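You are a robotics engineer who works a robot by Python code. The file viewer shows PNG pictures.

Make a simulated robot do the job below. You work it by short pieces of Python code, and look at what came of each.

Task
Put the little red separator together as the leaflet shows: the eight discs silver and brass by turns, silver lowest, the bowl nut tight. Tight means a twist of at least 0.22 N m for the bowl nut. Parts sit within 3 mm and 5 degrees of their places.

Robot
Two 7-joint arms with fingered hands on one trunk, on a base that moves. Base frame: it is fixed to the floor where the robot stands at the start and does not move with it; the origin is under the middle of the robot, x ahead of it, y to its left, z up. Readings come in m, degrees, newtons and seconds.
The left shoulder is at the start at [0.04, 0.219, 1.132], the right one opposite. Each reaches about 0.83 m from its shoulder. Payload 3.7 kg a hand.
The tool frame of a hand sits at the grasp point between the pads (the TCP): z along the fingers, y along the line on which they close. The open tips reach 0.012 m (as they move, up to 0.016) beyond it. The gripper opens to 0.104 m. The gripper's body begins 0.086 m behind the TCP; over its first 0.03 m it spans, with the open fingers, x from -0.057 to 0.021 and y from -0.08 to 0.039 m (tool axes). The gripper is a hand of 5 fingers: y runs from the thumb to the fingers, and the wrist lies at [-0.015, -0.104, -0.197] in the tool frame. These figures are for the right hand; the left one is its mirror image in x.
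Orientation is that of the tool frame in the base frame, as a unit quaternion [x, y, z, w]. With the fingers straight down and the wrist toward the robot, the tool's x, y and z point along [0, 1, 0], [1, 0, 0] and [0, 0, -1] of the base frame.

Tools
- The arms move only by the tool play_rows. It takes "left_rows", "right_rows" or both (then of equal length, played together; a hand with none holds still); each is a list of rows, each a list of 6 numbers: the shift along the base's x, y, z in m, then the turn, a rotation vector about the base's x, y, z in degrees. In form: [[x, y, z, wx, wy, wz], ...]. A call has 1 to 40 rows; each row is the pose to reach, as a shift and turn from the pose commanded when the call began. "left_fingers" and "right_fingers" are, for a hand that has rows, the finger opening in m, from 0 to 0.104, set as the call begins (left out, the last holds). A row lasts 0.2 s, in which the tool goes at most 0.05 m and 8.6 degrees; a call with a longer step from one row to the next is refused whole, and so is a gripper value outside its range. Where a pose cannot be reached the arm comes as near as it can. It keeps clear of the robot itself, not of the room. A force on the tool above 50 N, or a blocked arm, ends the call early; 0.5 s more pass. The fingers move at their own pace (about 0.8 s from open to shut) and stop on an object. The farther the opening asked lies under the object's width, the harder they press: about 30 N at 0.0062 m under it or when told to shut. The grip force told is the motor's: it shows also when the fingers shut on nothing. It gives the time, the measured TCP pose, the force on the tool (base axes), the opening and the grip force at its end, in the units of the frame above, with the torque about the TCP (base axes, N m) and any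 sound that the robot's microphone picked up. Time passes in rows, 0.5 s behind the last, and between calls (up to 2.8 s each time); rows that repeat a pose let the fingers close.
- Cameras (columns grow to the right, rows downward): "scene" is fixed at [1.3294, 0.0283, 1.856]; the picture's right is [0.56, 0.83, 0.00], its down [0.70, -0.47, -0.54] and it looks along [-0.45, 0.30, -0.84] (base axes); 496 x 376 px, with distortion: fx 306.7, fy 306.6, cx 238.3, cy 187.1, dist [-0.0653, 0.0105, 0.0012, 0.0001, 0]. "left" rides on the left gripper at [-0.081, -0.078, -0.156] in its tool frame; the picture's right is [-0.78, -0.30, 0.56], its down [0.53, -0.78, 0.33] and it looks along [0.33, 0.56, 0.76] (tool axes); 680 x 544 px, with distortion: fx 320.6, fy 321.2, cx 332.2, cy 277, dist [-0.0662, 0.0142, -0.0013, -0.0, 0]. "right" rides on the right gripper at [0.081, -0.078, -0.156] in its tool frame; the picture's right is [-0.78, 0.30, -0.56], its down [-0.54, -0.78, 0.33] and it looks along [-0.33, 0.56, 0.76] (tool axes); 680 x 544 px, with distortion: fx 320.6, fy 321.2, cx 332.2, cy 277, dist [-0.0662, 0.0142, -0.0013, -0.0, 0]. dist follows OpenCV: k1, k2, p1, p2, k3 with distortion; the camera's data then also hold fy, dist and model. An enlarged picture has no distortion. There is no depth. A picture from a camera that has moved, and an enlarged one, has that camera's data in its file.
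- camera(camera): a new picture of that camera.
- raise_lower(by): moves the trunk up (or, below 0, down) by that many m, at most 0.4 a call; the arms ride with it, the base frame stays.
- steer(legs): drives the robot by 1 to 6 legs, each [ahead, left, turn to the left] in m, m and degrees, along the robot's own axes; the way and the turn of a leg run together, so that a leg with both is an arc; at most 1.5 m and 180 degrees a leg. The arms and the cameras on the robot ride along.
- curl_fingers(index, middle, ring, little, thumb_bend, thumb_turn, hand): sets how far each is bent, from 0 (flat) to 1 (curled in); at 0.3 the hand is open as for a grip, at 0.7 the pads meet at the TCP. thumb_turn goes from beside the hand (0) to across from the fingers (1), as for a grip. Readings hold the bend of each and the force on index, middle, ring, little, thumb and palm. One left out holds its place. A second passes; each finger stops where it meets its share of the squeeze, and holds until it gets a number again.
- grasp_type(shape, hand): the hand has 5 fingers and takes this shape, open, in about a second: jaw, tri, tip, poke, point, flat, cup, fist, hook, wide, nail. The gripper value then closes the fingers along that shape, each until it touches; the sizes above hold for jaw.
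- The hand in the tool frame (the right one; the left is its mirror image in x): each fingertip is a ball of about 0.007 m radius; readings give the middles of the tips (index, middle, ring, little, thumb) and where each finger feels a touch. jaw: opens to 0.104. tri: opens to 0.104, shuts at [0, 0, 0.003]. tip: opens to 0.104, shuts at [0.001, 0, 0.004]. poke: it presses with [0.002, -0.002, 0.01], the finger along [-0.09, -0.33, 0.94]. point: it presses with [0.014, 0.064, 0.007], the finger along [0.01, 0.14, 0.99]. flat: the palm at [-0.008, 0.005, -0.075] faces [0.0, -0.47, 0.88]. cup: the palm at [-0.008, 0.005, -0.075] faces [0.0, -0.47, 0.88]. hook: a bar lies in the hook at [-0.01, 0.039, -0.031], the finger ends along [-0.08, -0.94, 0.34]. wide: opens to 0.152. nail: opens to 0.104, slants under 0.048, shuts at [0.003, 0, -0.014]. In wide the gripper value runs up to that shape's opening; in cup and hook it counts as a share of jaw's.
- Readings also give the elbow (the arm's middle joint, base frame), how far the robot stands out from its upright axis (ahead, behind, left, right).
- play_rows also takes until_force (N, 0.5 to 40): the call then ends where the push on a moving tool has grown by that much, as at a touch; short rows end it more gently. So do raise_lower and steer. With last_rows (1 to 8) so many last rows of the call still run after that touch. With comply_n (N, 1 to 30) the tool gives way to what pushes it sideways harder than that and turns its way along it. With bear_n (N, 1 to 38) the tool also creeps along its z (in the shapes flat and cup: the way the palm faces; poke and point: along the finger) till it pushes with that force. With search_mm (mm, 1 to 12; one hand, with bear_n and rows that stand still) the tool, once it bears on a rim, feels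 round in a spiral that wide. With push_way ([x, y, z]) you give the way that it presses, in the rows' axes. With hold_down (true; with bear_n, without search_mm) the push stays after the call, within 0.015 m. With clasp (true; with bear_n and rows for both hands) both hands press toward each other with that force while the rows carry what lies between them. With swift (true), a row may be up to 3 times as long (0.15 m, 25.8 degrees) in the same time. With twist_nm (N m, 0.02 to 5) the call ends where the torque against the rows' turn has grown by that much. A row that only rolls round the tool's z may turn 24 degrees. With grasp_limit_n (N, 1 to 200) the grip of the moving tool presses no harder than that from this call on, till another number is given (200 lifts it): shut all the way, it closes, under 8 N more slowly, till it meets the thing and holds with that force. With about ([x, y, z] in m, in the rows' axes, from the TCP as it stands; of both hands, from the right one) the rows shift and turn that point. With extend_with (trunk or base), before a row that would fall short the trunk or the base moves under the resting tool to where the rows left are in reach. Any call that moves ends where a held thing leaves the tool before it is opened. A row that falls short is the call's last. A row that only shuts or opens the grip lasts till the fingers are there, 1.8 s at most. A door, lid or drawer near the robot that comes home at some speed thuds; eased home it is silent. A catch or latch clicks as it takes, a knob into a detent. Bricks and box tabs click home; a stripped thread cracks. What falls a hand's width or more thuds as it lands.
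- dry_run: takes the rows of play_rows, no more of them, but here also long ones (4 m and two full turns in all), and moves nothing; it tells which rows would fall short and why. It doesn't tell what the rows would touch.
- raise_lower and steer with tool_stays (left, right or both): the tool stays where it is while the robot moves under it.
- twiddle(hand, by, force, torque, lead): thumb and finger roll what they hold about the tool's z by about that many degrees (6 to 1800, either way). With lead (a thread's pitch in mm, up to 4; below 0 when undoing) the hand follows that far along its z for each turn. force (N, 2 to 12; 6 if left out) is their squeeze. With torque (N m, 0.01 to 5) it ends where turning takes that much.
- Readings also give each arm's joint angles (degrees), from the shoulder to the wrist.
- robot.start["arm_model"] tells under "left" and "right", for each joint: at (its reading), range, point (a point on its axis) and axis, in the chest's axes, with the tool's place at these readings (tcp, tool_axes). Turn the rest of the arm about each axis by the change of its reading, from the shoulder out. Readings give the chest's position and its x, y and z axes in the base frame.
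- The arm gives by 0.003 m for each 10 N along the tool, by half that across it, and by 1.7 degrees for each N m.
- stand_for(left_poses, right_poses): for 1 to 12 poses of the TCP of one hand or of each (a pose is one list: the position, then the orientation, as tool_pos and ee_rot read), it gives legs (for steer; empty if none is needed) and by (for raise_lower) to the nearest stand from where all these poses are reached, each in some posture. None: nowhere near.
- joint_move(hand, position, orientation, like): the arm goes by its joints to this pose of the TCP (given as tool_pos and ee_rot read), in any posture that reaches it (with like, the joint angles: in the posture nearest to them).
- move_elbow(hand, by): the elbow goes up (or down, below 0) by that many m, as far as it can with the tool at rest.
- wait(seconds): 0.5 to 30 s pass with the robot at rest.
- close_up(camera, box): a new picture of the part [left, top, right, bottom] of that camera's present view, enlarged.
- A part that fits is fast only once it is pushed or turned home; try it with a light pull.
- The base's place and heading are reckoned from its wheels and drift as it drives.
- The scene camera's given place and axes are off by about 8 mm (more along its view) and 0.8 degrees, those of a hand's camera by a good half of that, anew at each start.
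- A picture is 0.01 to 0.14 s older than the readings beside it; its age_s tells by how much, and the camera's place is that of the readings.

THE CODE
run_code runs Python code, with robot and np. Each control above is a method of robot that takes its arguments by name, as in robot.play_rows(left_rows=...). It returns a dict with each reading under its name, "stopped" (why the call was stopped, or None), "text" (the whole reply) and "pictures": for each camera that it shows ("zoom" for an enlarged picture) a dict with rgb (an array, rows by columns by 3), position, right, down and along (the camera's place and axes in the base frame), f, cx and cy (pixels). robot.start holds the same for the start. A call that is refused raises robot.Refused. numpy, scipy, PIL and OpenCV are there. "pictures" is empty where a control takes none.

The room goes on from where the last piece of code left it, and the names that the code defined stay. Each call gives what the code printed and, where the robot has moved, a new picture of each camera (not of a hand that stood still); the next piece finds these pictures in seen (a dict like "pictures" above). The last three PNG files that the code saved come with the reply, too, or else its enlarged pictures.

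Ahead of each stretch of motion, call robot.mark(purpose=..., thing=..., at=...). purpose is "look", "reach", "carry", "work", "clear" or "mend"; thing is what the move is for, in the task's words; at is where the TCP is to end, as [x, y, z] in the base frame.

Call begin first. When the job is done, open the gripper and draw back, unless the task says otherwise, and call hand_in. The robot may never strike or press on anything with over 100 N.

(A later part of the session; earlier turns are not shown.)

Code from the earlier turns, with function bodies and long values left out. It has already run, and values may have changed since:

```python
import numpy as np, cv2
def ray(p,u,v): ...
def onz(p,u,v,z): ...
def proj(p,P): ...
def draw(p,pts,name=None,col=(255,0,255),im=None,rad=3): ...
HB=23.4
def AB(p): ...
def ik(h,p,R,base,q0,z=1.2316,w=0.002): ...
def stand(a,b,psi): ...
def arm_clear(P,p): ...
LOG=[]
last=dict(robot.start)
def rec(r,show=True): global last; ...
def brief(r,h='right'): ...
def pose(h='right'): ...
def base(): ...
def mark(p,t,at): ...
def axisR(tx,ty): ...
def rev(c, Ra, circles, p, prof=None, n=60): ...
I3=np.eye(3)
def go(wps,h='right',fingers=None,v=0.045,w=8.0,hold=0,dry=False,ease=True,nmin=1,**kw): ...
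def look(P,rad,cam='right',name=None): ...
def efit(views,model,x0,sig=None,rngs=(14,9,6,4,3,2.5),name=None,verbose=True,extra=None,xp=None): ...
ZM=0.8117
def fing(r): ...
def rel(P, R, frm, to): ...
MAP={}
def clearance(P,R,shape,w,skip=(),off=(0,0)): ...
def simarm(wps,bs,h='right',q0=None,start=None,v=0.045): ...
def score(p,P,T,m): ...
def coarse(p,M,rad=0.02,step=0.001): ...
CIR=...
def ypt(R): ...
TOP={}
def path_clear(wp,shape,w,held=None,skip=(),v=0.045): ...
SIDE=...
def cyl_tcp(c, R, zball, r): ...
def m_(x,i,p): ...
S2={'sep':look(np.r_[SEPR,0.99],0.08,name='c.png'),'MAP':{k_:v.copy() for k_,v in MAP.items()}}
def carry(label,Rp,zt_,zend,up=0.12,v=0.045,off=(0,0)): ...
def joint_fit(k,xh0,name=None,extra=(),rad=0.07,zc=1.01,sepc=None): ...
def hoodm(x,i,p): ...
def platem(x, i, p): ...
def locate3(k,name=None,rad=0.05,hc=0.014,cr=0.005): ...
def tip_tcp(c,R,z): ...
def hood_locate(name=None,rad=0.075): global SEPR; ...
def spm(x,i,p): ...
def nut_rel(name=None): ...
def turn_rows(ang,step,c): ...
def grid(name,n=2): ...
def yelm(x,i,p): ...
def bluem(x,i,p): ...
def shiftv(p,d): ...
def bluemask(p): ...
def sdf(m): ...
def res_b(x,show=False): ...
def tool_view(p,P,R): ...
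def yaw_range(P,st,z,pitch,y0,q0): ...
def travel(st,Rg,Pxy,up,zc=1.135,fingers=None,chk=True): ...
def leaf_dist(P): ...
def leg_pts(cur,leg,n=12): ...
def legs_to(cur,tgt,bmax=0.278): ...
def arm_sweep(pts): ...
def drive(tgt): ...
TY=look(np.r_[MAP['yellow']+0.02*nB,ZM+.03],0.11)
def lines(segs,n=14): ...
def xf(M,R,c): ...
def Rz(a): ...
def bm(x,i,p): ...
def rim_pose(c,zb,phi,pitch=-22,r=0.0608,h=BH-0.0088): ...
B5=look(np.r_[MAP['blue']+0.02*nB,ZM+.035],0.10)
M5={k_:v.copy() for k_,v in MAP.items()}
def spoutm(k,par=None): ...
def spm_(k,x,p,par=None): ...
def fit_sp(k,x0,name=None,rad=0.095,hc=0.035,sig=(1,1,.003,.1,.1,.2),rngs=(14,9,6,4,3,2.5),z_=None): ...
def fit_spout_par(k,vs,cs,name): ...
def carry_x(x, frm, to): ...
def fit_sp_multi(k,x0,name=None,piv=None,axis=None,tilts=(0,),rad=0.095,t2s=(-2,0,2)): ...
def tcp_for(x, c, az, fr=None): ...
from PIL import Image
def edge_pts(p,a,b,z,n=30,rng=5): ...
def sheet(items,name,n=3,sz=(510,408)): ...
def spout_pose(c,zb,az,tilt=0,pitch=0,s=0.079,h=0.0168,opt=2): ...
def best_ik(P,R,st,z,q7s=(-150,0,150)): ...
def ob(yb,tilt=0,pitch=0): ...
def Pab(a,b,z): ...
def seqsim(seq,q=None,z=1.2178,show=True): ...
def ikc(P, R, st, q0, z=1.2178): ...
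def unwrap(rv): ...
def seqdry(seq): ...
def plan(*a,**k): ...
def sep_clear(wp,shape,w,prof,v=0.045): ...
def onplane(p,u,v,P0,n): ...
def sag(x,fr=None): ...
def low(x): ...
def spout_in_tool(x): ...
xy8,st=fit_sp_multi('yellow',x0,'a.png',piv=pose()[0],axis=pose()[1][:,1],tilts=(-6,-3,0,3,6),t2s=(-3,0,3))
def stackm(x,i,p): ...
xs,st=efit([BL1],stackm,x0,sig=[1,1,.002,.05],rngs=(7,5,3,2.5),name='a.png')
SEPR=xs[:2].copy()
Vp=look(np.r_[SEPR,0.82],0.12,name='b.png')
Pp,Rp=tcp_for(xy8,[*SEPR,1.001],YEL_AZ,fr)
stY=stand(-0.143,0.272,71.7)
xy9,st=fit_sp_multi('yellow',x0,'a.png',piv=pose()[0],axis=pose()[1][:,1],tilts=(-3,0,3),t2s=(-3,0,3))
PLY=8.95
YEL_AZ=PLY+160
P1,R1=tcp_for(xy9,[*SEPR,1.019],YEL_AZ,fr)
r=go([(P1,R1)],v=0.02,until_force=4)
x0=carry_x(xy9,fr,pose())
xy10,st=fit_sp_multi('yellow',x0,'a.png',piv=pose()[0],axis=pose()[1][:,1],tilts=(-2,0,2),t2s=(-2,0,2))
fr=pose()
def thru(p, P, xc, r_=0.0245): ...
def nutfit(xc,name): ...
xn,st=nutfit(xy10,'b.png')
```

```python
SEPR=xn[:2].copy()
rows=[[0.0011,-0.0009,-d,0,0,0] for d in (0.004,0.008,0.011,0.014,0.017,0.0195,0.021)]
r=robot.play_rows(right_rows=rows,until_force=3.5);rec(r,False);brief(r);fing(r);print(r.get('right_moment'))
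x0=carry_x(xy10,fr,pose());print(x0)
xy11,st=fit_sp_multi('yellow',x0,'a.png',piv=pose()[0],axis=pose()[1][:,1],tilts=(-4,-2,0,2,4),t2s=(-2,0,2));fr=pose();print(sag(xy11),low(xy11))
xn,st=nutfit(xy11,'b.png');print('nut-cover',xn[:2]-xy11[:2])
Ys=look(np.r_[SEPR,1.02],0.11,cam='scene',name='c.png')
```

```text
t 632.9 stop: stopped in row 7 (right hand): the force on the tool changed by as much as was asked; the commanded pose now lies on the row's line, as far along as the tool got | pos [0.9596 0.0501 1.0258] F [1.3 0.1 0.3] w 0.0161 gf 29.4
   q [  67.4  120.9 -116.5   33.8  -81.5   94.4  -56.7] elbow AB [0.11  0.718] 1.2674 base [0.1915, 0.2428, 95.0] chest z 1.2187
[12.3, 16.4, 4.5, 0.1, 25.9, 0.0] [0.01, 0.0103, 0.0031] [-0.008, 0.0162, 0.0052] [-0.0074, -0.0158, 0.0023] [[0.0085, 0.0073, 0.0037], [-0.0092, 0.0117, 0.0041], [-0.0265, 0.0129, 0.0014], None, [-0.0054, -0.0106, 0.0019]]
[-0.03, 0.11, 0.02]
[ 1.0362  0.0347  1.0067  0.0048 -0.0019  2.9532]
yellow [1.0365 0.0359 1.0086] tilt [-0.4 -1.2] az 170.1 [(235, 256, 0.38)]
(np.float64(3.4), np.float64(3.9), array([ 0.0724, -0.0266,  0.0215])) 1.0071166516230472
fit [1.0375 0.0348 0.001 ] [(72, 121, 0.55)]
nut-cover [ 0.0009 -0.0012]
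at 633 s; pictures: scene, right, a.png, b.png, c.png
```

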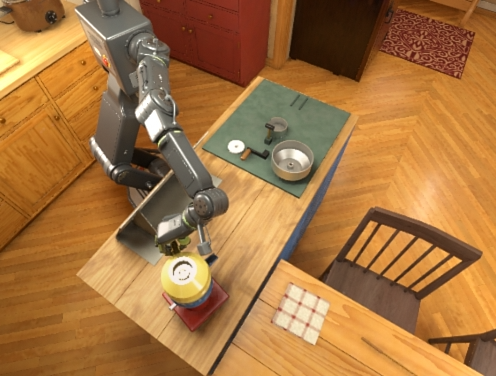

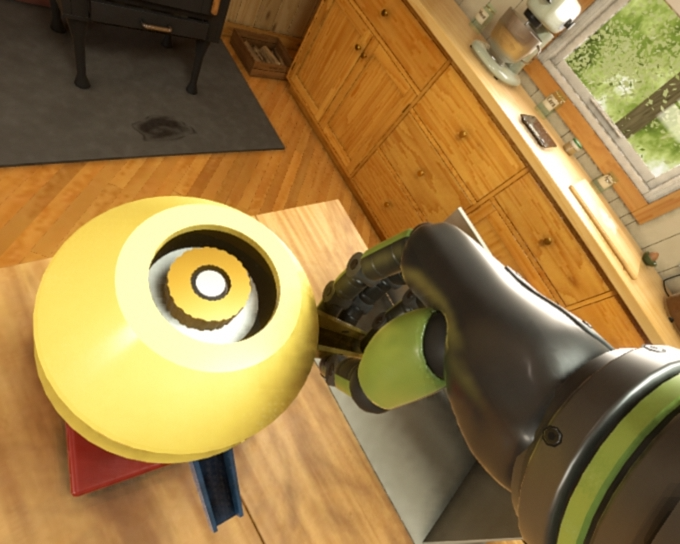

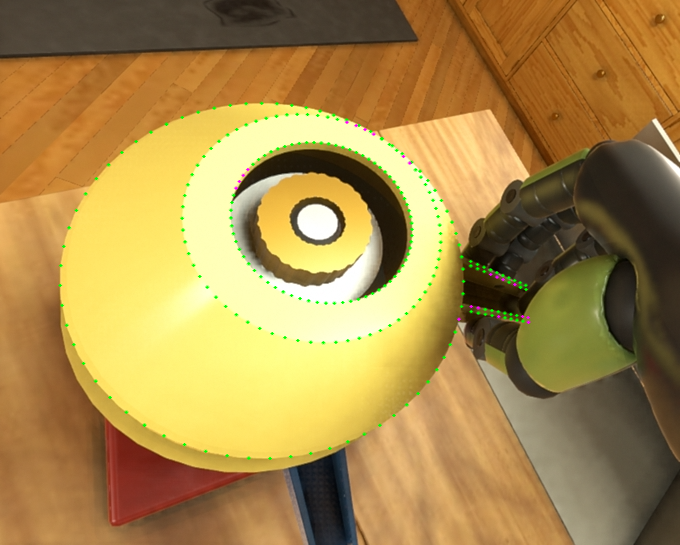

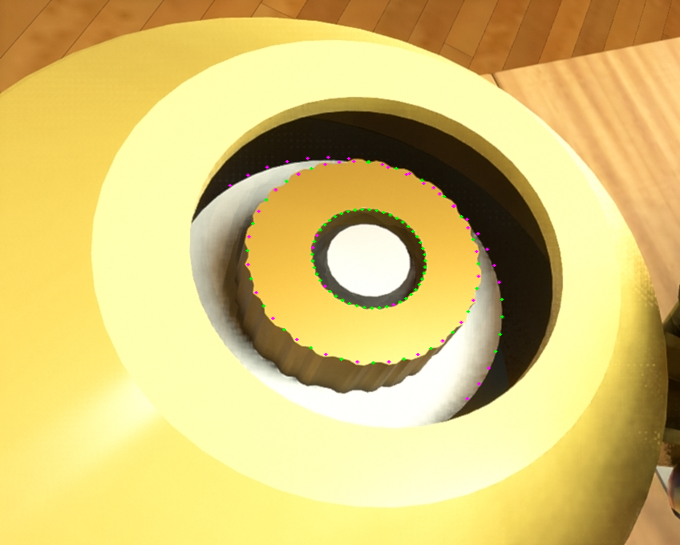

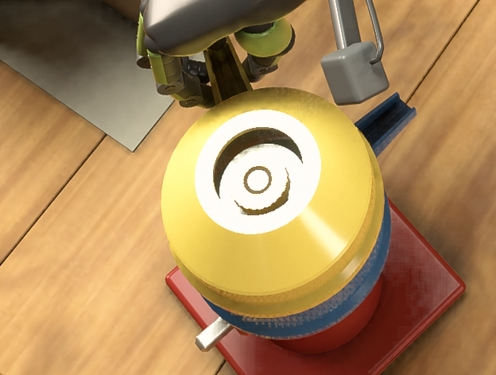

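```python
rows=[[0.0008,-0.0006,0.0003,0,0,0],[0.0014,-0.001,0,0,0,0]]+[[0.0014,-0.001,-d,0,0,0] for d in (0.001,0.0025,0.004,0.0055,0.007,0.008)]
r=robot.play_rows(right_rows=rows,until_force=4);rec(r,False);brief(r);fing(r);print(r.get('right_moment'))
x0=carry_x(xy11,fr,pose());print(x0)
xy12,st=fit_sp_multi('yellow',x0,'a.png',piv=pose()[0],axis=pose()[1][:,1],tilts=(-4,-2,0,2,4),t2s=(-2,0,2));fr=pose();print(sag(xy12),low(xy12))
xn,st=nutfit(xy12,'b.png');print('nut-cover',xn[:2]-xy12[:2])
Ys=look(np.r_[SEPR,1.02],0.11,cam='scene',name='c.png')
```

```text
t 634.5 stop: stopped in row 5 (right hand): the force on the tool changed by as much as was asked; the commanded pose now lies on the row's line, as far along as the tool got | pos [0.9597 0.0485 1.025 ] F [-0.4 -0.2 -0.1] w 0.0163 gf 29.3
   q [  68.7  119.5 -117.9   30.9  -81.6   94.9  -58.3] elbow AB [0.103 0.721] 1.2638 base [0.1915, 0.2428, 95.0] chest z 1.2185
[12.3, 16.4, 4.5, 0.1, 26.3, 0.0] [0.01, 0.0103, 0.0031] [-0.008, 0.0162, 0.0052] [-0.0062, -0.0146, 0.0017] [[0.0084, 0.0071, 0.0034], [-0.0088, 0.0125, 0.0037], [-0.026, 0.0134, 0.0021], None, [-0.0054, -0.011, 0.0022]]
[0.02, 0.06, -0.04]
[ 1.0365  0.0342  1.0074 -0.011  -0.0154  2.969 ]
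yellow [1.0366 0.0349 1.0081] tilt [-0.3 -1.3] az 170.4 [(236, 256, 0.36)]
(np.float64(3.2), np.float64(4.5), array([ 0.0722, -0.0272,  0.0208])) 1.0065410948291746
fit [1.036  0.0343 0.0005] [(74, 122, 0.53)]
nut-cover [-0.0006 -0.0006]
at 634 s; pictures: scene, a.png, b.png, c.png
```

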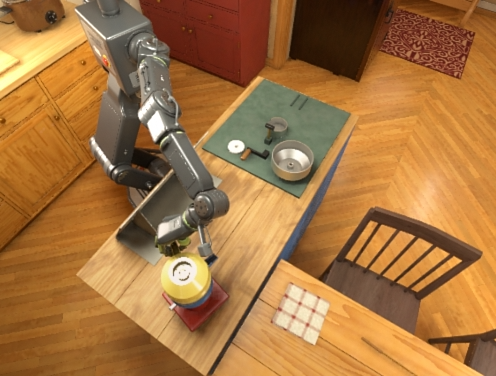

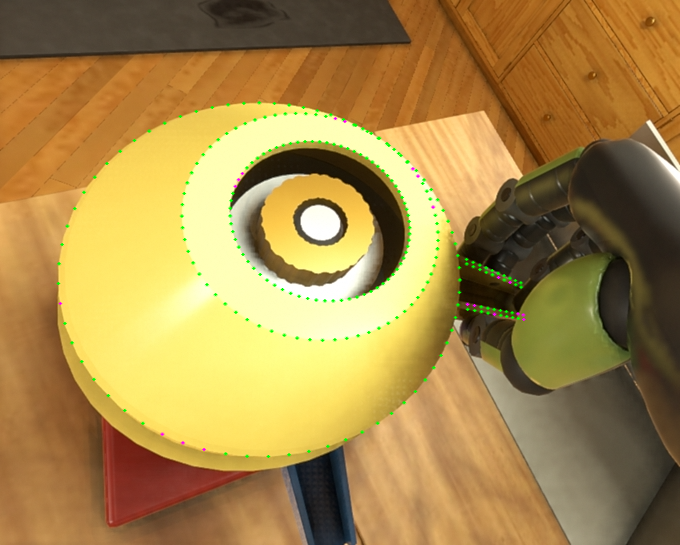

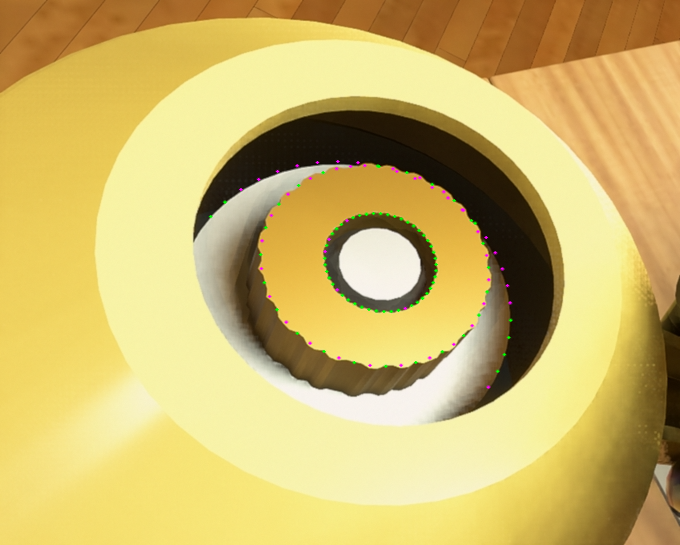

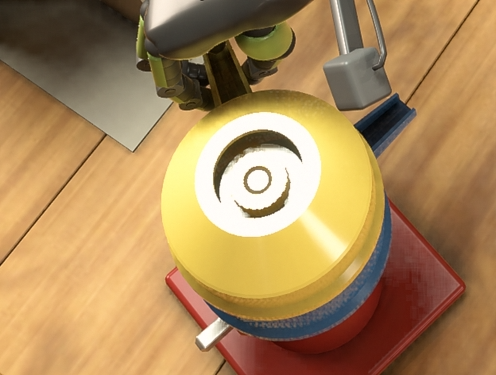

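```python
r=robot.wait(seconds=1);rec(r,False);print(r['right_ft_force'],r['right_moment']);print([ (l['t'],l['right_ft_force'],l['right_moment']) for l in LOG[-7:]])
def enh(p,name,g=0.45):
    im=(255*(p['rgb']/255.)**g).astype(np.uint8);Image.fromarray(im).save(name);return im
Yh=look(xy12[:3]+[0,0,0.06],0.03);enh(Yh,'a.png',0.4)
sheet([('B5',B5),('S2y',S2['yellow']),('SIDEy',SIDE['yellow']),('TOPb',TOP['blue']),('SIDEb',SIDE['blue']),('TY',TY)],'b.png',3,(560,448))
Ys=look(np.r_[SEPR,1.0]+[0.04,-0.03,0],0.05,cam='scene',name='c.png')
```

```text
[-0.6, 0.8, 1.0] [0.05, 0.1, 0.0]
[(618.6, [0.1, -0.5, -1.8], [0.03, -0.12, 0.03]), (625.1, [0.5, -1.0, -2.0], [-0.01, 0.15, 0.04]), (627.3, [0.0, 0.3, -1.4], [0.01, 0.11, -0.03]), (631.0, [0.5, 0.7, -1.4], [0.01, 0.11, -0.03]), (632.9, [1.3, 0.1, 0.3], [-0.03, 0.11, 0.02]), (634.5, [-0.4, -0.2, -0.1], [0.02, 0.06, -0.04]), (635.5, [-0.6, 0.8, 1.0], [0.05, 0.1, 0.0])]
at 635 s; pictures: scene, a.png, b.png, c.png
```

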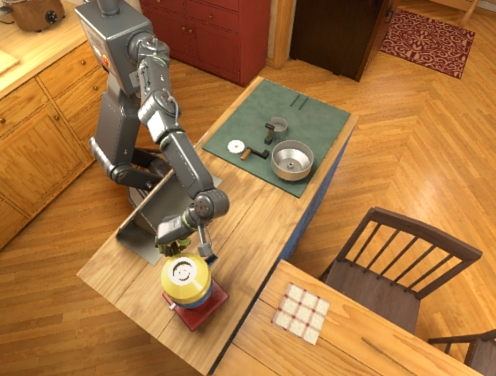

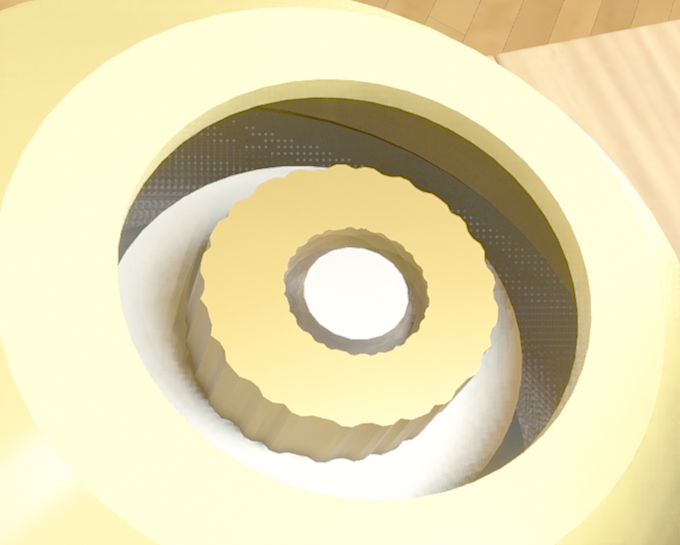

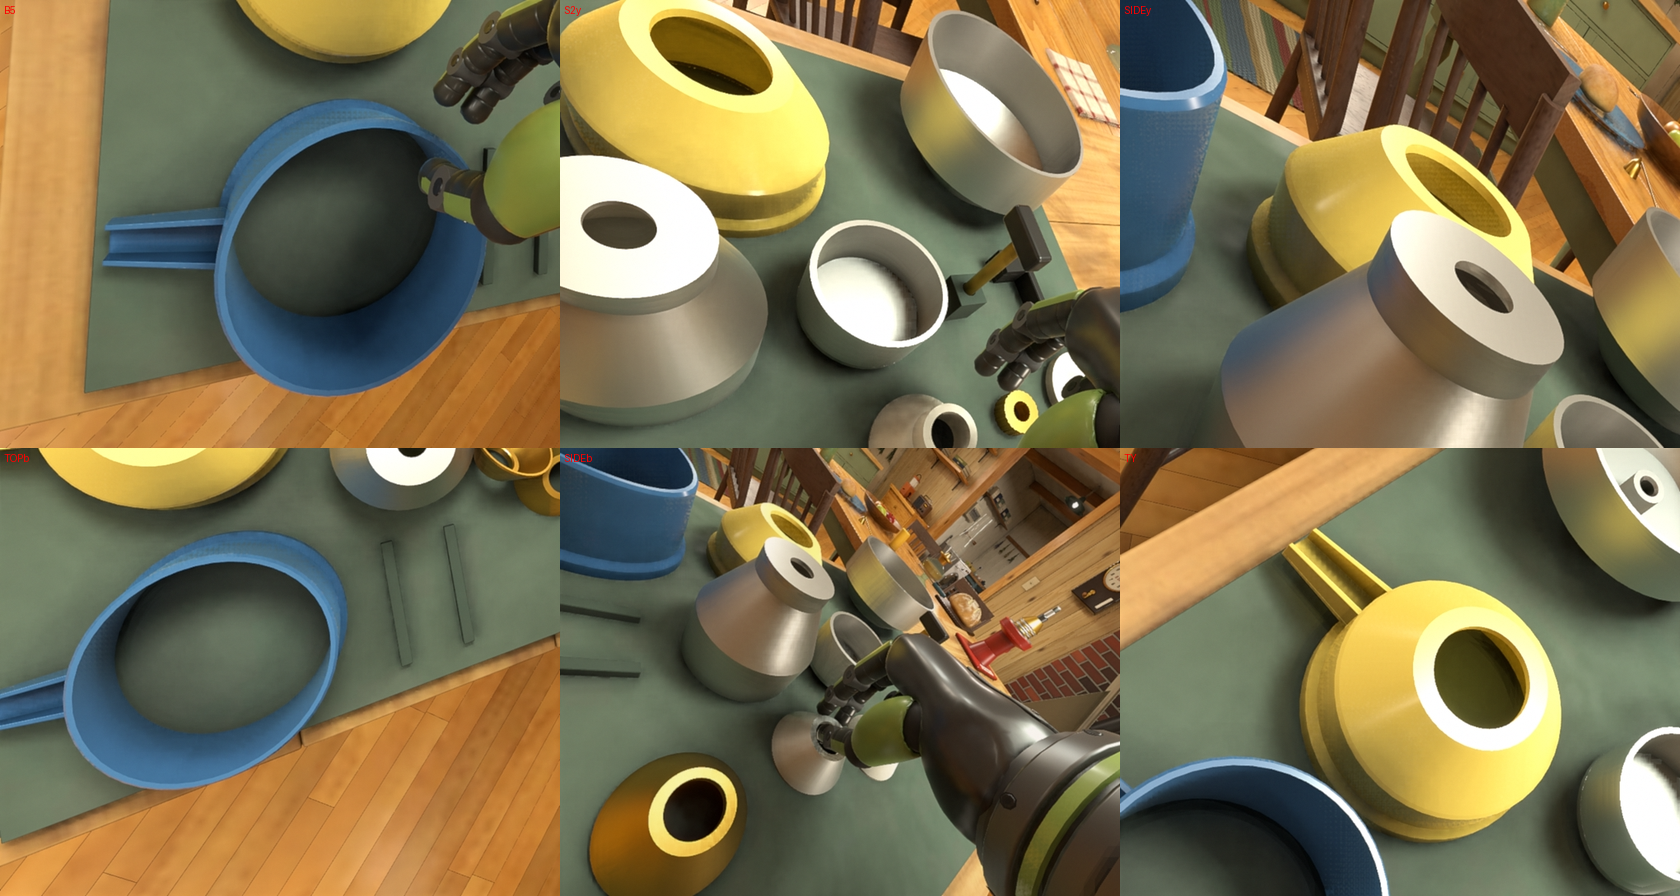

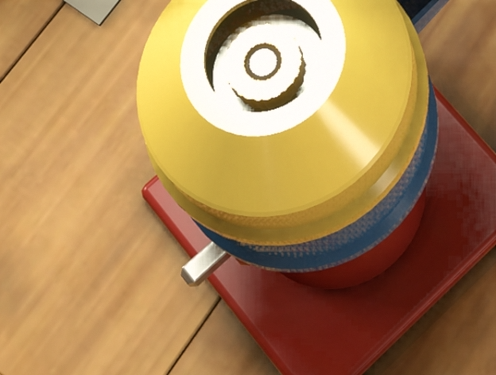

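```python
def oncyl(p,u,v,c,r,far=True):
    o,d=ray(p,u,v);a=o[:2]-c;A=d[:2]@d[:2];B=2*a@d[:2];C=a@a-r*r;D=B*B-4*A*C
    if D<0: return None
    return o+d*((-B+(1 if far else -1)*np.sqrt(D))/(2*A))
M=axisR(xy12[3],xy12[4])
for u,v in [(265,107),(350,127),(430,161),(500,205),(560,272)]:
    X=oncyl(Yh,u,v,xn[:2],0.058);print((u,v),X.round(4),'az',np.degrees(np.arctan2(*(X[:2]-xn[:2])[::-1])).round(),'h in cover',((X-xy12[:3])@M)[2].round(4))
im=enh(Yh,'a.png',0.35);Image.fromarray(im[70:330,220:620]).resize((1200,780),Image.BICUBIC).save('a.png')
# the same step inside the blue ring, from the pictures on the mat
im=enh(B5,'b.png',0.45)
```

```text
(265, 107) [ 1.0378 -0.0236  1.0094] az -88.0 h in cover 0.001
(350, 127) [ 1.0235 -0.0223  1.0087] az -102.0 h in cover 0.0006
(430, 161) [ 1.0095 -0.0172  1.0087] az -117.0 h in cover 0.0009
(500, 205) [ 0.9972 -0.0088  1.0098] az -132.0 h in cover 0.0024
(560, 272) [0.9866 0.0041 1.0095] az -149.0 h in cover 0.0024
at 635 s; pictures: a.png, b.png
```

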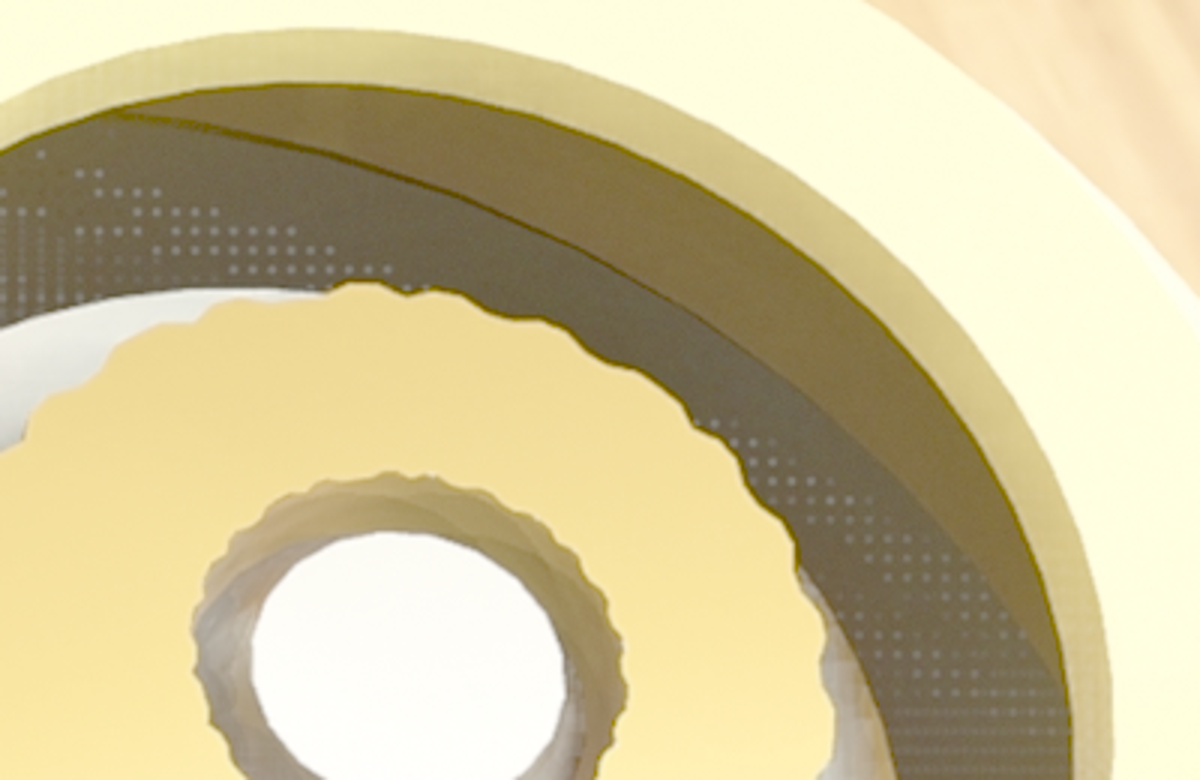

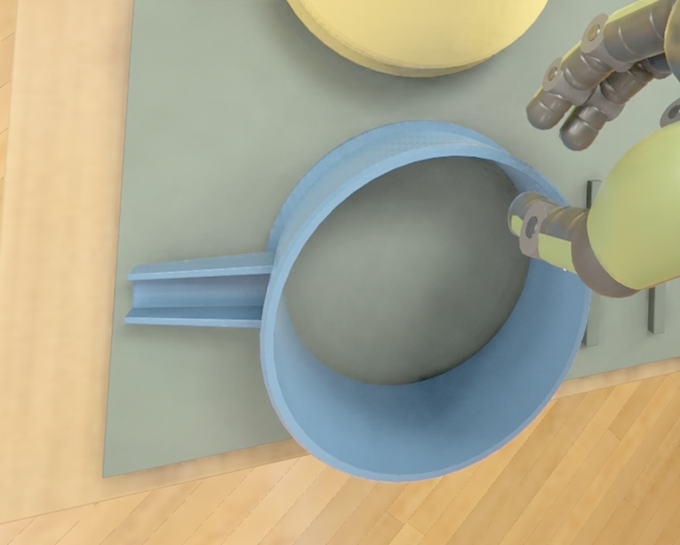

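```python
x,st=efit([B5],lambda x,i,p:rev(x[:3],I3,CIR['blue'][0],p,None,n=72),np.r_[M5['blue'],ZM],sig=[1,1,.003],rngs=(14,9,5,3,2.5))
for u,v in [(300,337),(340,371),(400,384),(460,364),(510,312)]:
    X=oncyl(B5,u,v,x[:2],0.0578);print((u,v),(X[2]-x[2]).round(4))
Image.fromarray(enh(S2['yellow'],'a.png',0.5)[0:140,90:290]).resize((1000,700),Image.BICUBIC).save('a.png')
Image.fromarray(enh(TY,'b.png',0.45)[190:370,360:520]).resize((800,900),Image.BICUBIC).save('b.png')
Image.fromarray(SIDE['sep']['rgb']).save('c.png')
```

```text
fit [0.6562 0.932  0.811 ] [(109, 140, 0.37)]
(300, 337) 0.0049
(340, 371) 0.0038
(400, 384) 0.0063
(460, 364) 0.0066
(510, 312) 0.0055
at 635 s; pictures: a.png, b.png, c.png
```

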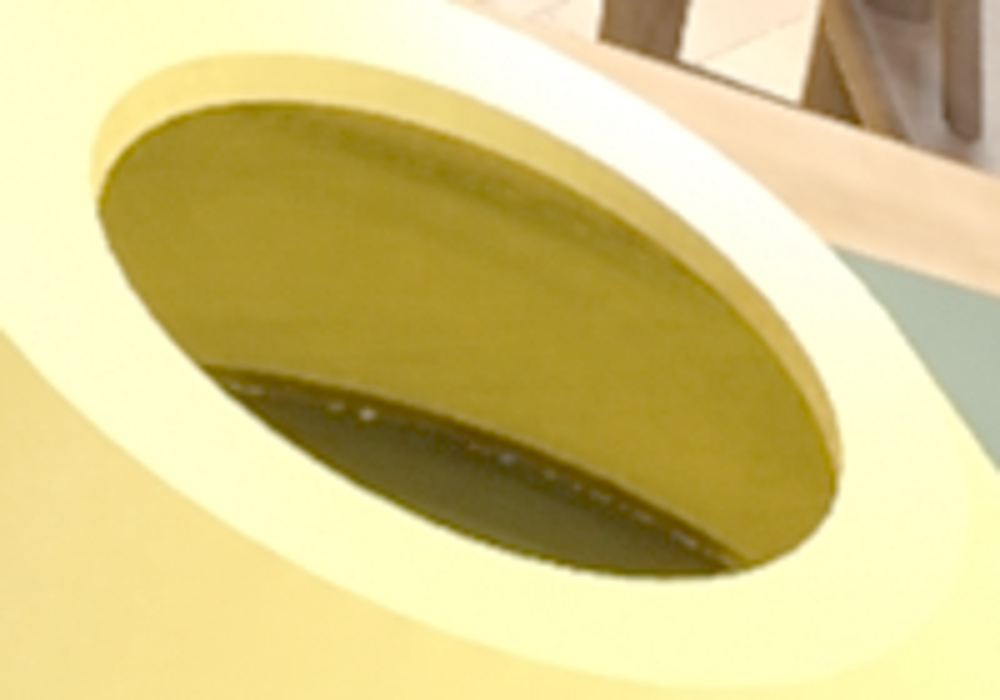

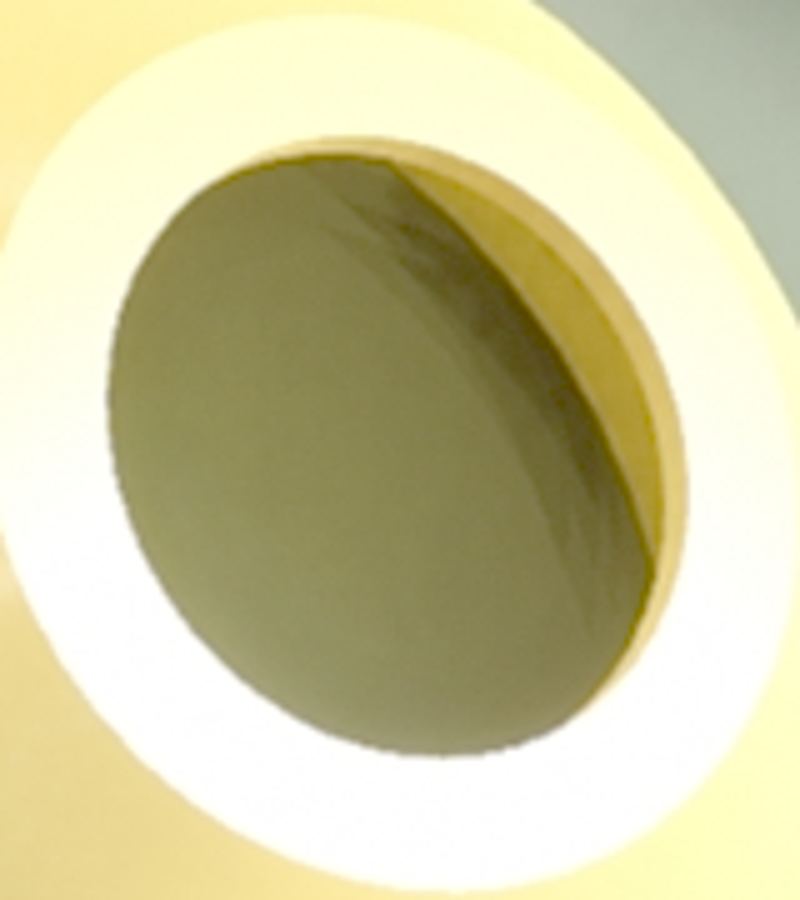

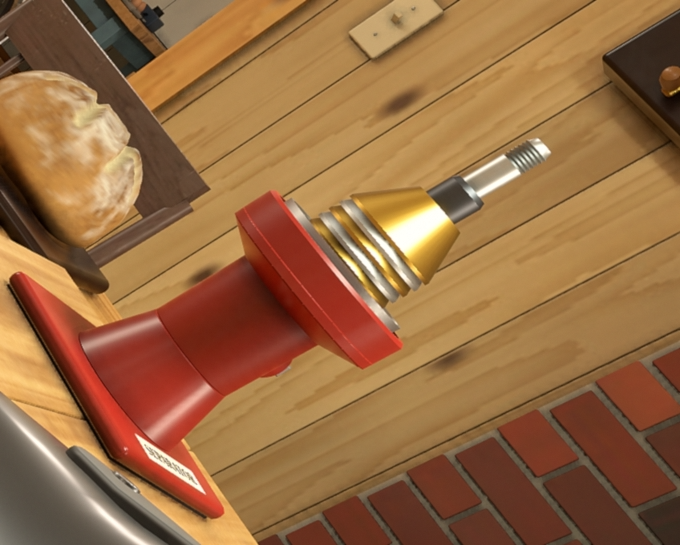

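```python
p=S2['yellow'];c0=np.r_[S2['MAP']['yellow'],ZM];c0[:2]+=coarse(p,rev(c0,I3,CIR['yellow'][0],p,CIR['yellow'][1]),0.02,0.001)
x,st=efit([p],lambda x,i,p:rev(x[:3],I3,CIR['yellow'][0],p,CIR['yellow'][1],n=72),c0,sig=[1,1,.003],rngs=(7,5,3,2.5),name='a.png')
for r_ in (0.0578,0.0597):
    print(r_,[(oncyl(p,90+u/5,v/5,x[:2],r_)[2]-x[2]).round(4) for u,v in [(300,375),(500,440),(700,545)]])
print('skirt bottom',[(np.hypot(*(onz(p,90+u/5,v/5,x[2])-x)[:2])).round(4) for u,v in [(365,412),(505,458),(685,542)]])
p=TY;c0=np.r_[0.7222,0.7931,ZM];c0[:2]+=coarse(p,rev(c0,I3,CIR['yellow'][0],p,CIR['yellow'][1]),0.02,0.001)
x,st=efit([p],lambda x,i,p:rev(x[:3],I3,CIR['yellow'][0],p,CIR['yellow'][1],n=72),c0,sig=[1,1,.003],rngs=(7,5,3,2.5))
for r_ in (0.0578,0.0597):
    print(r_,[(oncyl(p,360+u/5,190+v/5,x[:2],r_)[2]-x[2]).round(4) for u,v in [(420,190),(530,305),(620,470)]])
```

```text
fit [0.7213 0.7971 0.8141] [(178, 223, 0.33)]
0.0578 [np.float64(0.0024), np.float64(0.0013), np.float64(0.0001)]
0.0597 [np.float64(0.0008), np.float64(-0.0002), np.float64(-0.0016)]
skirt bottom [np.float64(0.0574), np.float64(0.057), np.float64(0.057)]
fit [0.7255 0.7903 0.8128] [(235, 245, 0.29)]
0.0578 [np.float64(0.0022), np.float64(0.0028), np.float64(0.0024)]
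0.0597 [np.float64(-0.0006), np.float64(0.0), np.float64(-0.0003)]
at 635 s; pictures: a.png
```

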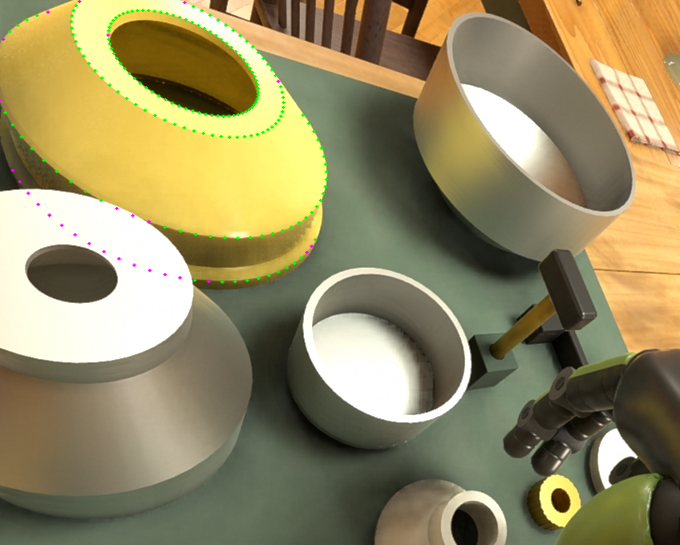

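```python
mark('clear','yellow spout cover',pose()[0]+[0,0,0.06])
r=robot.curl_fingers(index=0.55,middle=0.52,thumb_bend=0.52,hand='right');rec(r,False);brief(r);fing(r);print(r['right_bend'],r['right_fingertips'][2])
xy13,st=fit_sp_multi('yellow',xy12,'a.png',piv=pose()[0],axis=pose()[1][:,1],tilts=(-2,0,2),t2s=(-2,0,2));fr=pose();print(sag(xy13),low(xy13))
Vp=look(np.r_[SEPR,0.85]+[0,0.06,0],0.1,name='b.png')
```

```text
t 636.9 stop: None | pos [0.9612 0.0486 1.0246] F [0.4 0.2 2.8] w 0.0435 gf 2.1
   q [  68.6  119.7 -117.8   31.3  -81.7   94.7  -57.9] elbow AB [0.106 0.719] 1.264 base [0.1915, 0.2428, 95.0] chest z 1.2185
[0.1, 0.0, 3.4, 0.0, 0.1, 0.0] [0.0116, 0.0264, 0.0025] [-0.0062, 0.0285, 0.0056] [-0.009, -0.0286, 0.0024] [None, None, [-0.0271, 0.0097, -0.0007], None, None]
[0.56, 0.53, 0.7, 1.0, 0.53, 1.0] [-0.0273, 0.0078, -0.0015]
yellow [1.0383 0.0351 1.0081] tilt [-0.3 -1.2] az 170.8 [(238, 256, 0.35)]
(np.float64(3.5), np.float64(4.5), array([ 0.0723, -0.0274,  0.0205])) 1.0066944145561028
at 637 s; pictures: scene, right, a.png, b.png
```

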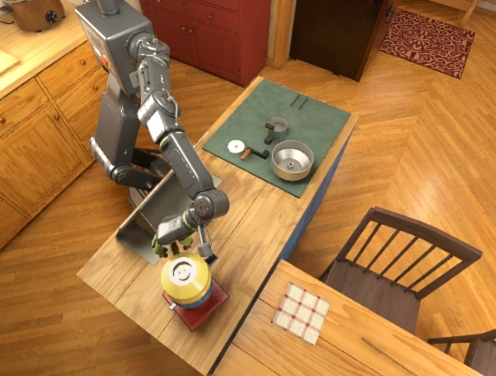

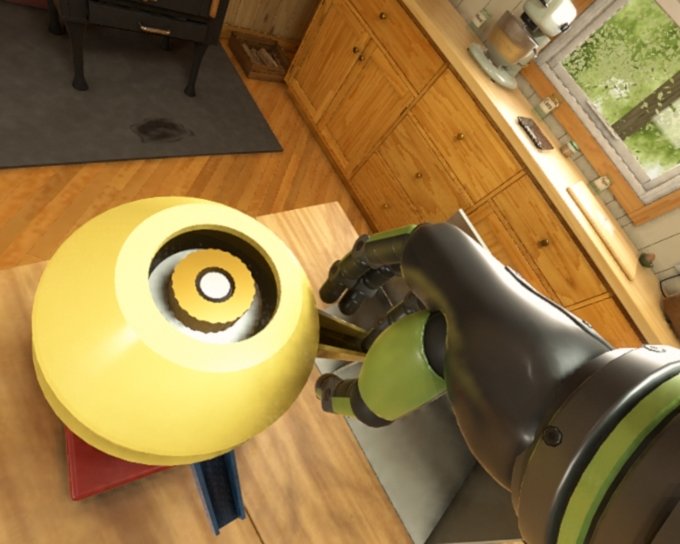

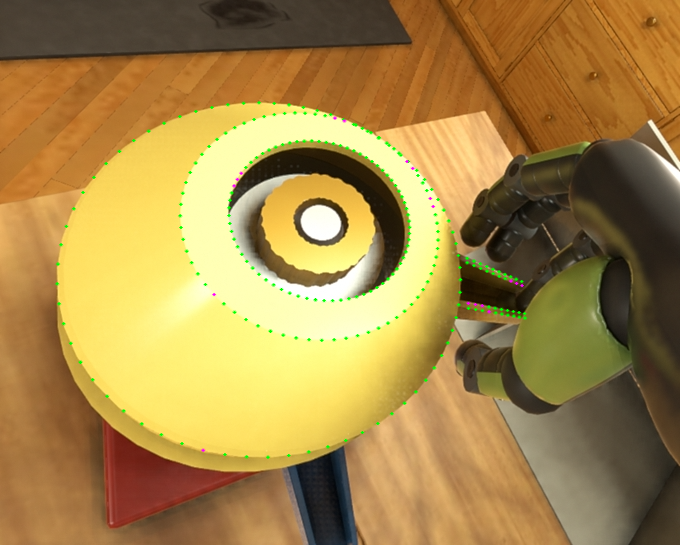

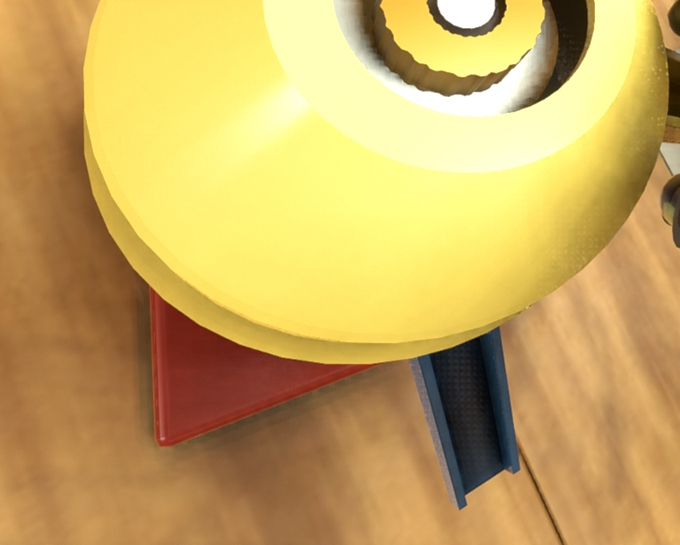

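```python
print(edge_pts(Vp,(150,295),(156,435),0.812),edge_pts(Vp,(175,441),(360,372),0.812))
xn,st=nutfit(xy13,None);SEPR=xn[:2].copy()
P,T,m=xf(spoutm('blue'),Rz(np.radians(103.5)),np.r_[SEPR,0.9431+xn[2]])
def bsp(x,i,p):
    P,T,m=xf(spoutm('blue'),Rz(x[0]),np.r_[SEPR,0.9431+xn[2]]);return P,T,proj(p,P)[:,1]>362
azs=np.arange(98,110,.1);sc=[score(Vp,*bsp([np.radians(a)],0,Vp)) for a in azs];print(azs[np.argmax(sc)])
draw(Vp,bsp([np.radians(azs[np.argmax(sc)])],0,Vp)[0],'a.png',rad=1)
print(xy13[:2]-SEPR)
```

```text
(np.float64(99.08308910299317), array([1.1095, 0.0906]), 27, np.float64(3.3580909292434825e-05)) (np.float64(9.37041978222166), array([1.0616, 0.1184]), 26, np.float64(6.303995612213182e-05))
fit [1.0377 0.0348 0.0007] [(74, 122, 0.52)]
103.49999999999969
[0.0007 0.0004]
at 637 s; pictures: a.png
```

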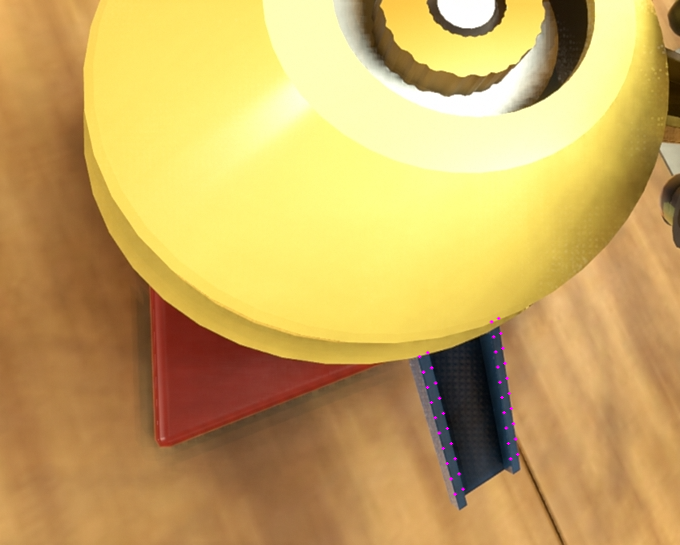

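```python
PLY=9.2
print({k:AB(MAP[k]).round(3) for k in ('cup','float','tank','tap')},AB(SEPR),AB(base()[:2]),base()[2]-HB)
b0=base();qn=np.array(last['right_joint angles'])
for yb in (-20,0,20,40):
  for pt in (0,10,20):
    R=ob(yb,0,pt);P=cyl_tcp(MAP['cup'],R,ZM+0.032,0.041)
    q,e,J=ik('right',P,R,b0,np.array([90,90,-100,80,-100,60,-100.]),z=1.2185,w=0.004)
    print(yb,pt,clearance(P,R,'tri',0.104,skip=('cup',)),clearance(P,R,'tri',0.104,skip=('tap','tank','float')),q.round(),round(e,2),round(arm_clear(J,P),3),AB(J[3]).round(2),J[3][2].round(2))
```

```text
{'cup': array([-0.391,  0.859]), 'float': array([-0.211,  0.763]), 'tank': array([-0.238,  1.006]), 'tap': array([-0.314,  0.862])} [0.3802 0.9661] [-0.1468  0.2722] 71.6
-20 0 (np.float64(-0.0006), 'tap') (np.float64(0.0097), 'cup') [  79.   66. -109.   97. -128.   86.  -46.] 0.01 0.148 [-0.16  0.81] 1.18
-20 10 (np.float64(0.0027), 'tap') (np.float64(0.0101), 'cup') [  77.   61. -111.   97. -135.   95.  -40.] 0.01 0.155 [-0.18  0.8 ] 1.17
-20 20 (np.float64(0.0083), 'tap') (np.float64(0.0075), 'cup') [  75.   56. -113.   96. -139.  103.  -35.] 0.01 0.164 [-0.21  0.79] 1.16
0 0 (np.float64(0.0044), 'tap') (np.float64(0.0097), 'cup') [  78.   72. -109.  104. -138.   77.  -60.] 0.01 0.136 [-0.13  0.81] 1.19
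0 10 (np.float64(0.0044), 'tap') (np.float64(0.0101), 'cup') [  75.   69. -110.  106. -149.   85.  -52.] 0.01 0.135 [-0.14  0.81] 1.18
0 20 (np.float64(0.0044), 'tap') (np.float64(0.0075), 'cup') [  72.   64. -112.  107. -157.   94.  -45.] 0.01 0.136 [-0.16  0.8 ] 1.16
20 0 (np.float64(0.0062), 'tap') (np.float64(0.0097), 'cup') [  77.   78. -109.  107. -145.   64.  -75.] 0.01 0.127 [-0.09  0.81] 1.19
20 10 (np.float64(0.0019), 'tap') (np.float64(0.0101), 'cup') [  73.   77. -110.  111. -160.   70.  -64.] 0.01 0.119 [-0.1   0.81] 1.19
20 20 (np.float64(0.0008), 'tap') (np.float64(0.0075), 'cup') [  97.   65. -147.  112. -164.   77.  -43.] 0.89 0.17 [-0.16  0.81] 1.22
40 0 (np.float64(0.0157), 'tap') (np.float64(0.0097), 'cup') [  77.   84. -110.  107. -147.   47.  -93.] 0.01 0.116 [-0.06  0.81] 1.2
40 10 (np.float64(0.0059), 'tap') (np.float64(0.0101), 'cup') [ -15.   71.  -10.  111. -164.   55. -103.] 0.24 0.032 [-0.01  0.78] 1.11
40 20 (np.float64(-0.0033), 'tap') (np.float64(0.0075), 'cup') [ -11.   15.   31.  112. -164.   53. -172.] 1.8 0.07 [-0.05  0.57] 0.92
at 637 s; pictures: none, as the robot has not moved
```

```python
p0,R0_=pose()
mark('clear','yellow spout cover',p0+[0,0,0.035])
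r=go([(p0+[0,0,0.035],None)],v=0.02);fing(r)
xy14,st=fit_sp_multi('yellow',xy13,'a.png',piv=xy13[:3],axis=pose()[1][:,1],tilts=(-2,0,2),t2s=(-2,0,2))
xn,st=nutfit(xy14,'b.png');SEPR=xn[:2].copy();print(xy14[:2]-SEPR)
Rc_=ob(38,0,0);Pc=cyl_tcp(MAP['cup'],Rc_,ZM+0.032,0.041);p0,R0_=pose()
wp=[(Pab(0.24,0.92,1.075),ob(-125,0,-3)),(Pab(0.0,0.95,1.05),ob(-60,0,0)),(Pab(-0.25,0.92,1.0),ob(5,0,0)),(Pc+[0,0,0.085],Rc_)]
path_clear(wp,'tri',0.104);simarm(wp,base());go(wp,dry=True)
PY=[(0.0663,0.943),(0.0663,0.95),(0.0615,0.955),(0.0615,1.003),(0.0665,1.0031),(0.0665,1.013),(0.0627,1.017),(0.0627,1.0365),(0.0364,1.067)]
print(sep_clear(wp,'tri',0.104,PY))
```

```text
t 638.0 stop: None | pos [0.9617 0.0479 1.0588] F [-0.6  0.1  0. ] w 0.0438 gf 0.1
   q [  62.7  120.6 -113.    30.6  -80.5   96.9  -60.4] elbow AB [0.106 0.722] 1.2802 base [0.1915, 0.2428, 95.0] chest z 1.2185
[0.0, 0.0, 0.1, 0.0, 0.0, 0.1] [0.0059, 0.0274, 0.0042] [-0.0113, 0.0305, 0.0038] [-0.0075, -0.0297, 0.0022] None
yellow [1.0389 0.0349 1.0067] tilt [-0.1  0.1] az 169.3 [(239, 256, 0.34)]
fit [1.0378 0.0346 0.001 ] [(74, 122, 0.55)]
[0.0011 0.0002]
hand (np.float64(0.0398), 'tap') mat 0.1093 held (9, '')
arm axis to leaflet 0.132 at 23 / 24 ik err 0.0 q end [  39.   90.  -57.  114. -135.   59. -106.] elbow [-0.03  0.8 ] 1.21
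24 rows: every row is in reach
[0.031, 0.04, 0.048, 0.063, 0.083, 0.106, 0.131, 0.158, 0.185, 0.214, 0.245, 0.279, 0.314, 0.351, 0.381, 0.412, 0.444, 0.477, 0.512, 0.544, 0.572, 0.597, 0.612, 0.62]
at 638 s; pictures: scene, right, a.png, b.png
```

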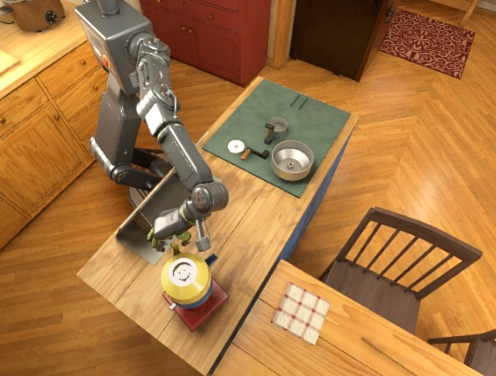

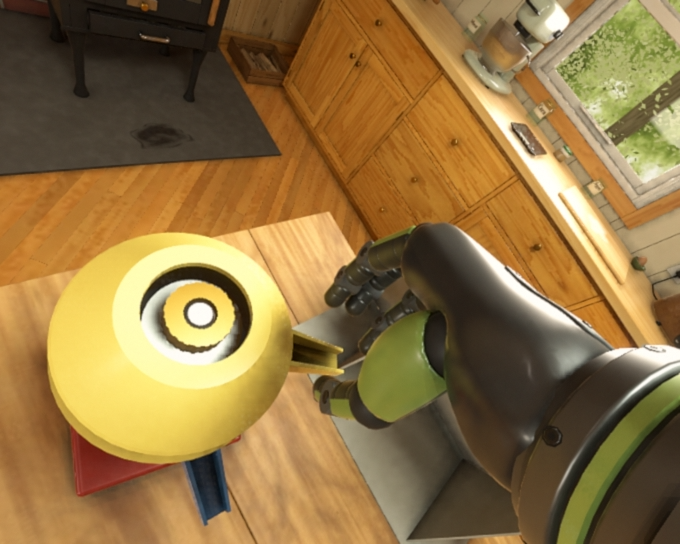

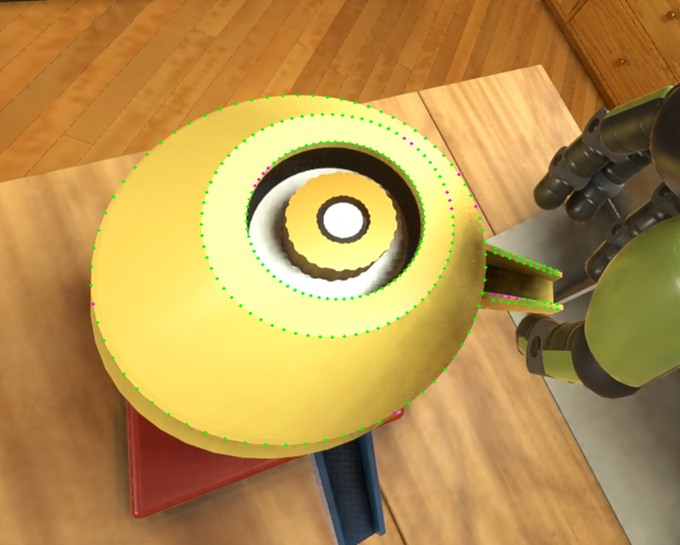

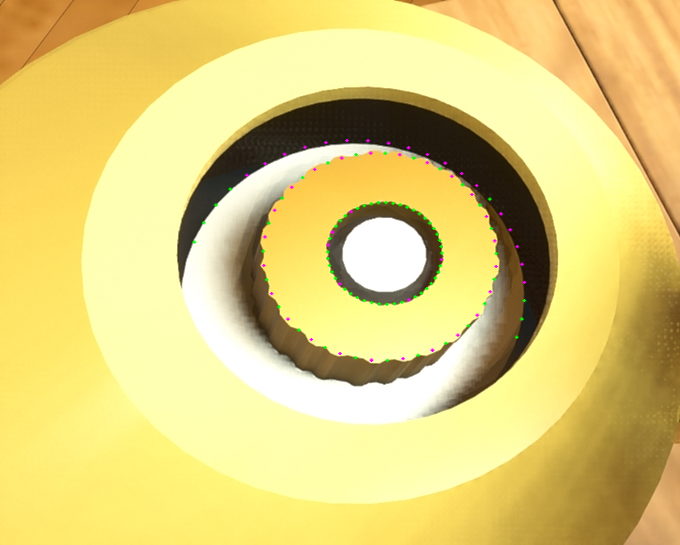

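```python
YH=xy14[:2].copy()
mark('reach','grey cup',Pc)
r=go(wp,fingers=0.104);print(r['right_shape'],r['right_bend'],r['right_fingertips'])
```

```text
t 643.9 stop: None | pos [0.6338 0.7026 0.9335] F [-0.7  0.4 -0.1] w 0.0964 gf 0.1
   q [  33.6   88.9  -50.5  113.9 -134.7   60.2 -105.7] elbow AB [-0.033  0.801] 1.2097 base [0.1915, 0.2428, 95.0] chest z 1.2207
tri [0.3, 0.3, 0.95, 0.96, 0.35, 0.97] [[0.0085, 0.0583, 0.0035], [-0.0084, 0.0584, 0.0039], [-0.0237, -0.0075, -0.0545], [-0.0364, -0.0081, -0.0621], [0.0013, -0.0591, 0.0013]]
at 644 s; pictures: scene, right
```

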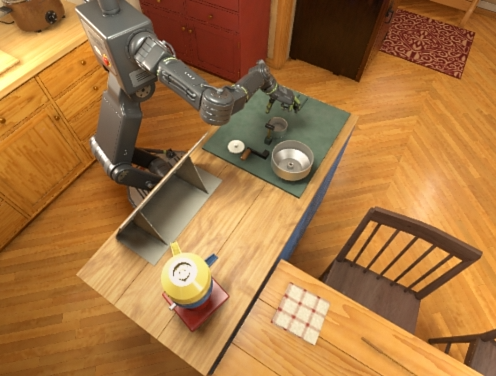

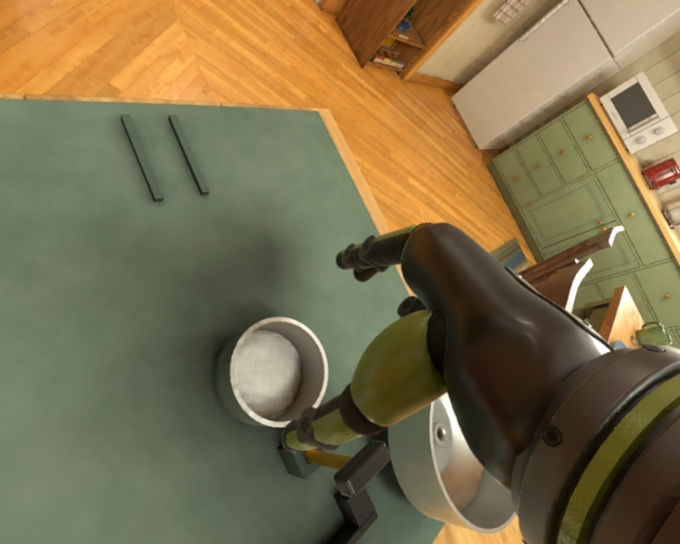

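```python
old=MAP['cup'].copy()
xc,st=locate3('cup','a.png',rad=0.055,hc=0.03,cr=0.012)
d=MAP['cup']-old
for k in ('float','tank','tap'): MAP[k]=MAP[k]+d
TP1=look(np.r_[MAP['tap'],ZM+0.05],0.06,name='b.png');MTP1=dict(MAP)
draw(TP1,[np.r_[MAP['tap'],ZM+h] for h in (0,0.018,0.075,0.09)],'b.png')
Cs=look(np.r_[MAP['cup'],ZM+0.03],0.07,cam='scene',name='c.png')
```

```text
cup [0.635  0.6911 0.8155] [ 0.0016 -0.0089] [(40, 96, 0.62)]
at 648 s; pictures: a.png, b.png, c.png
```

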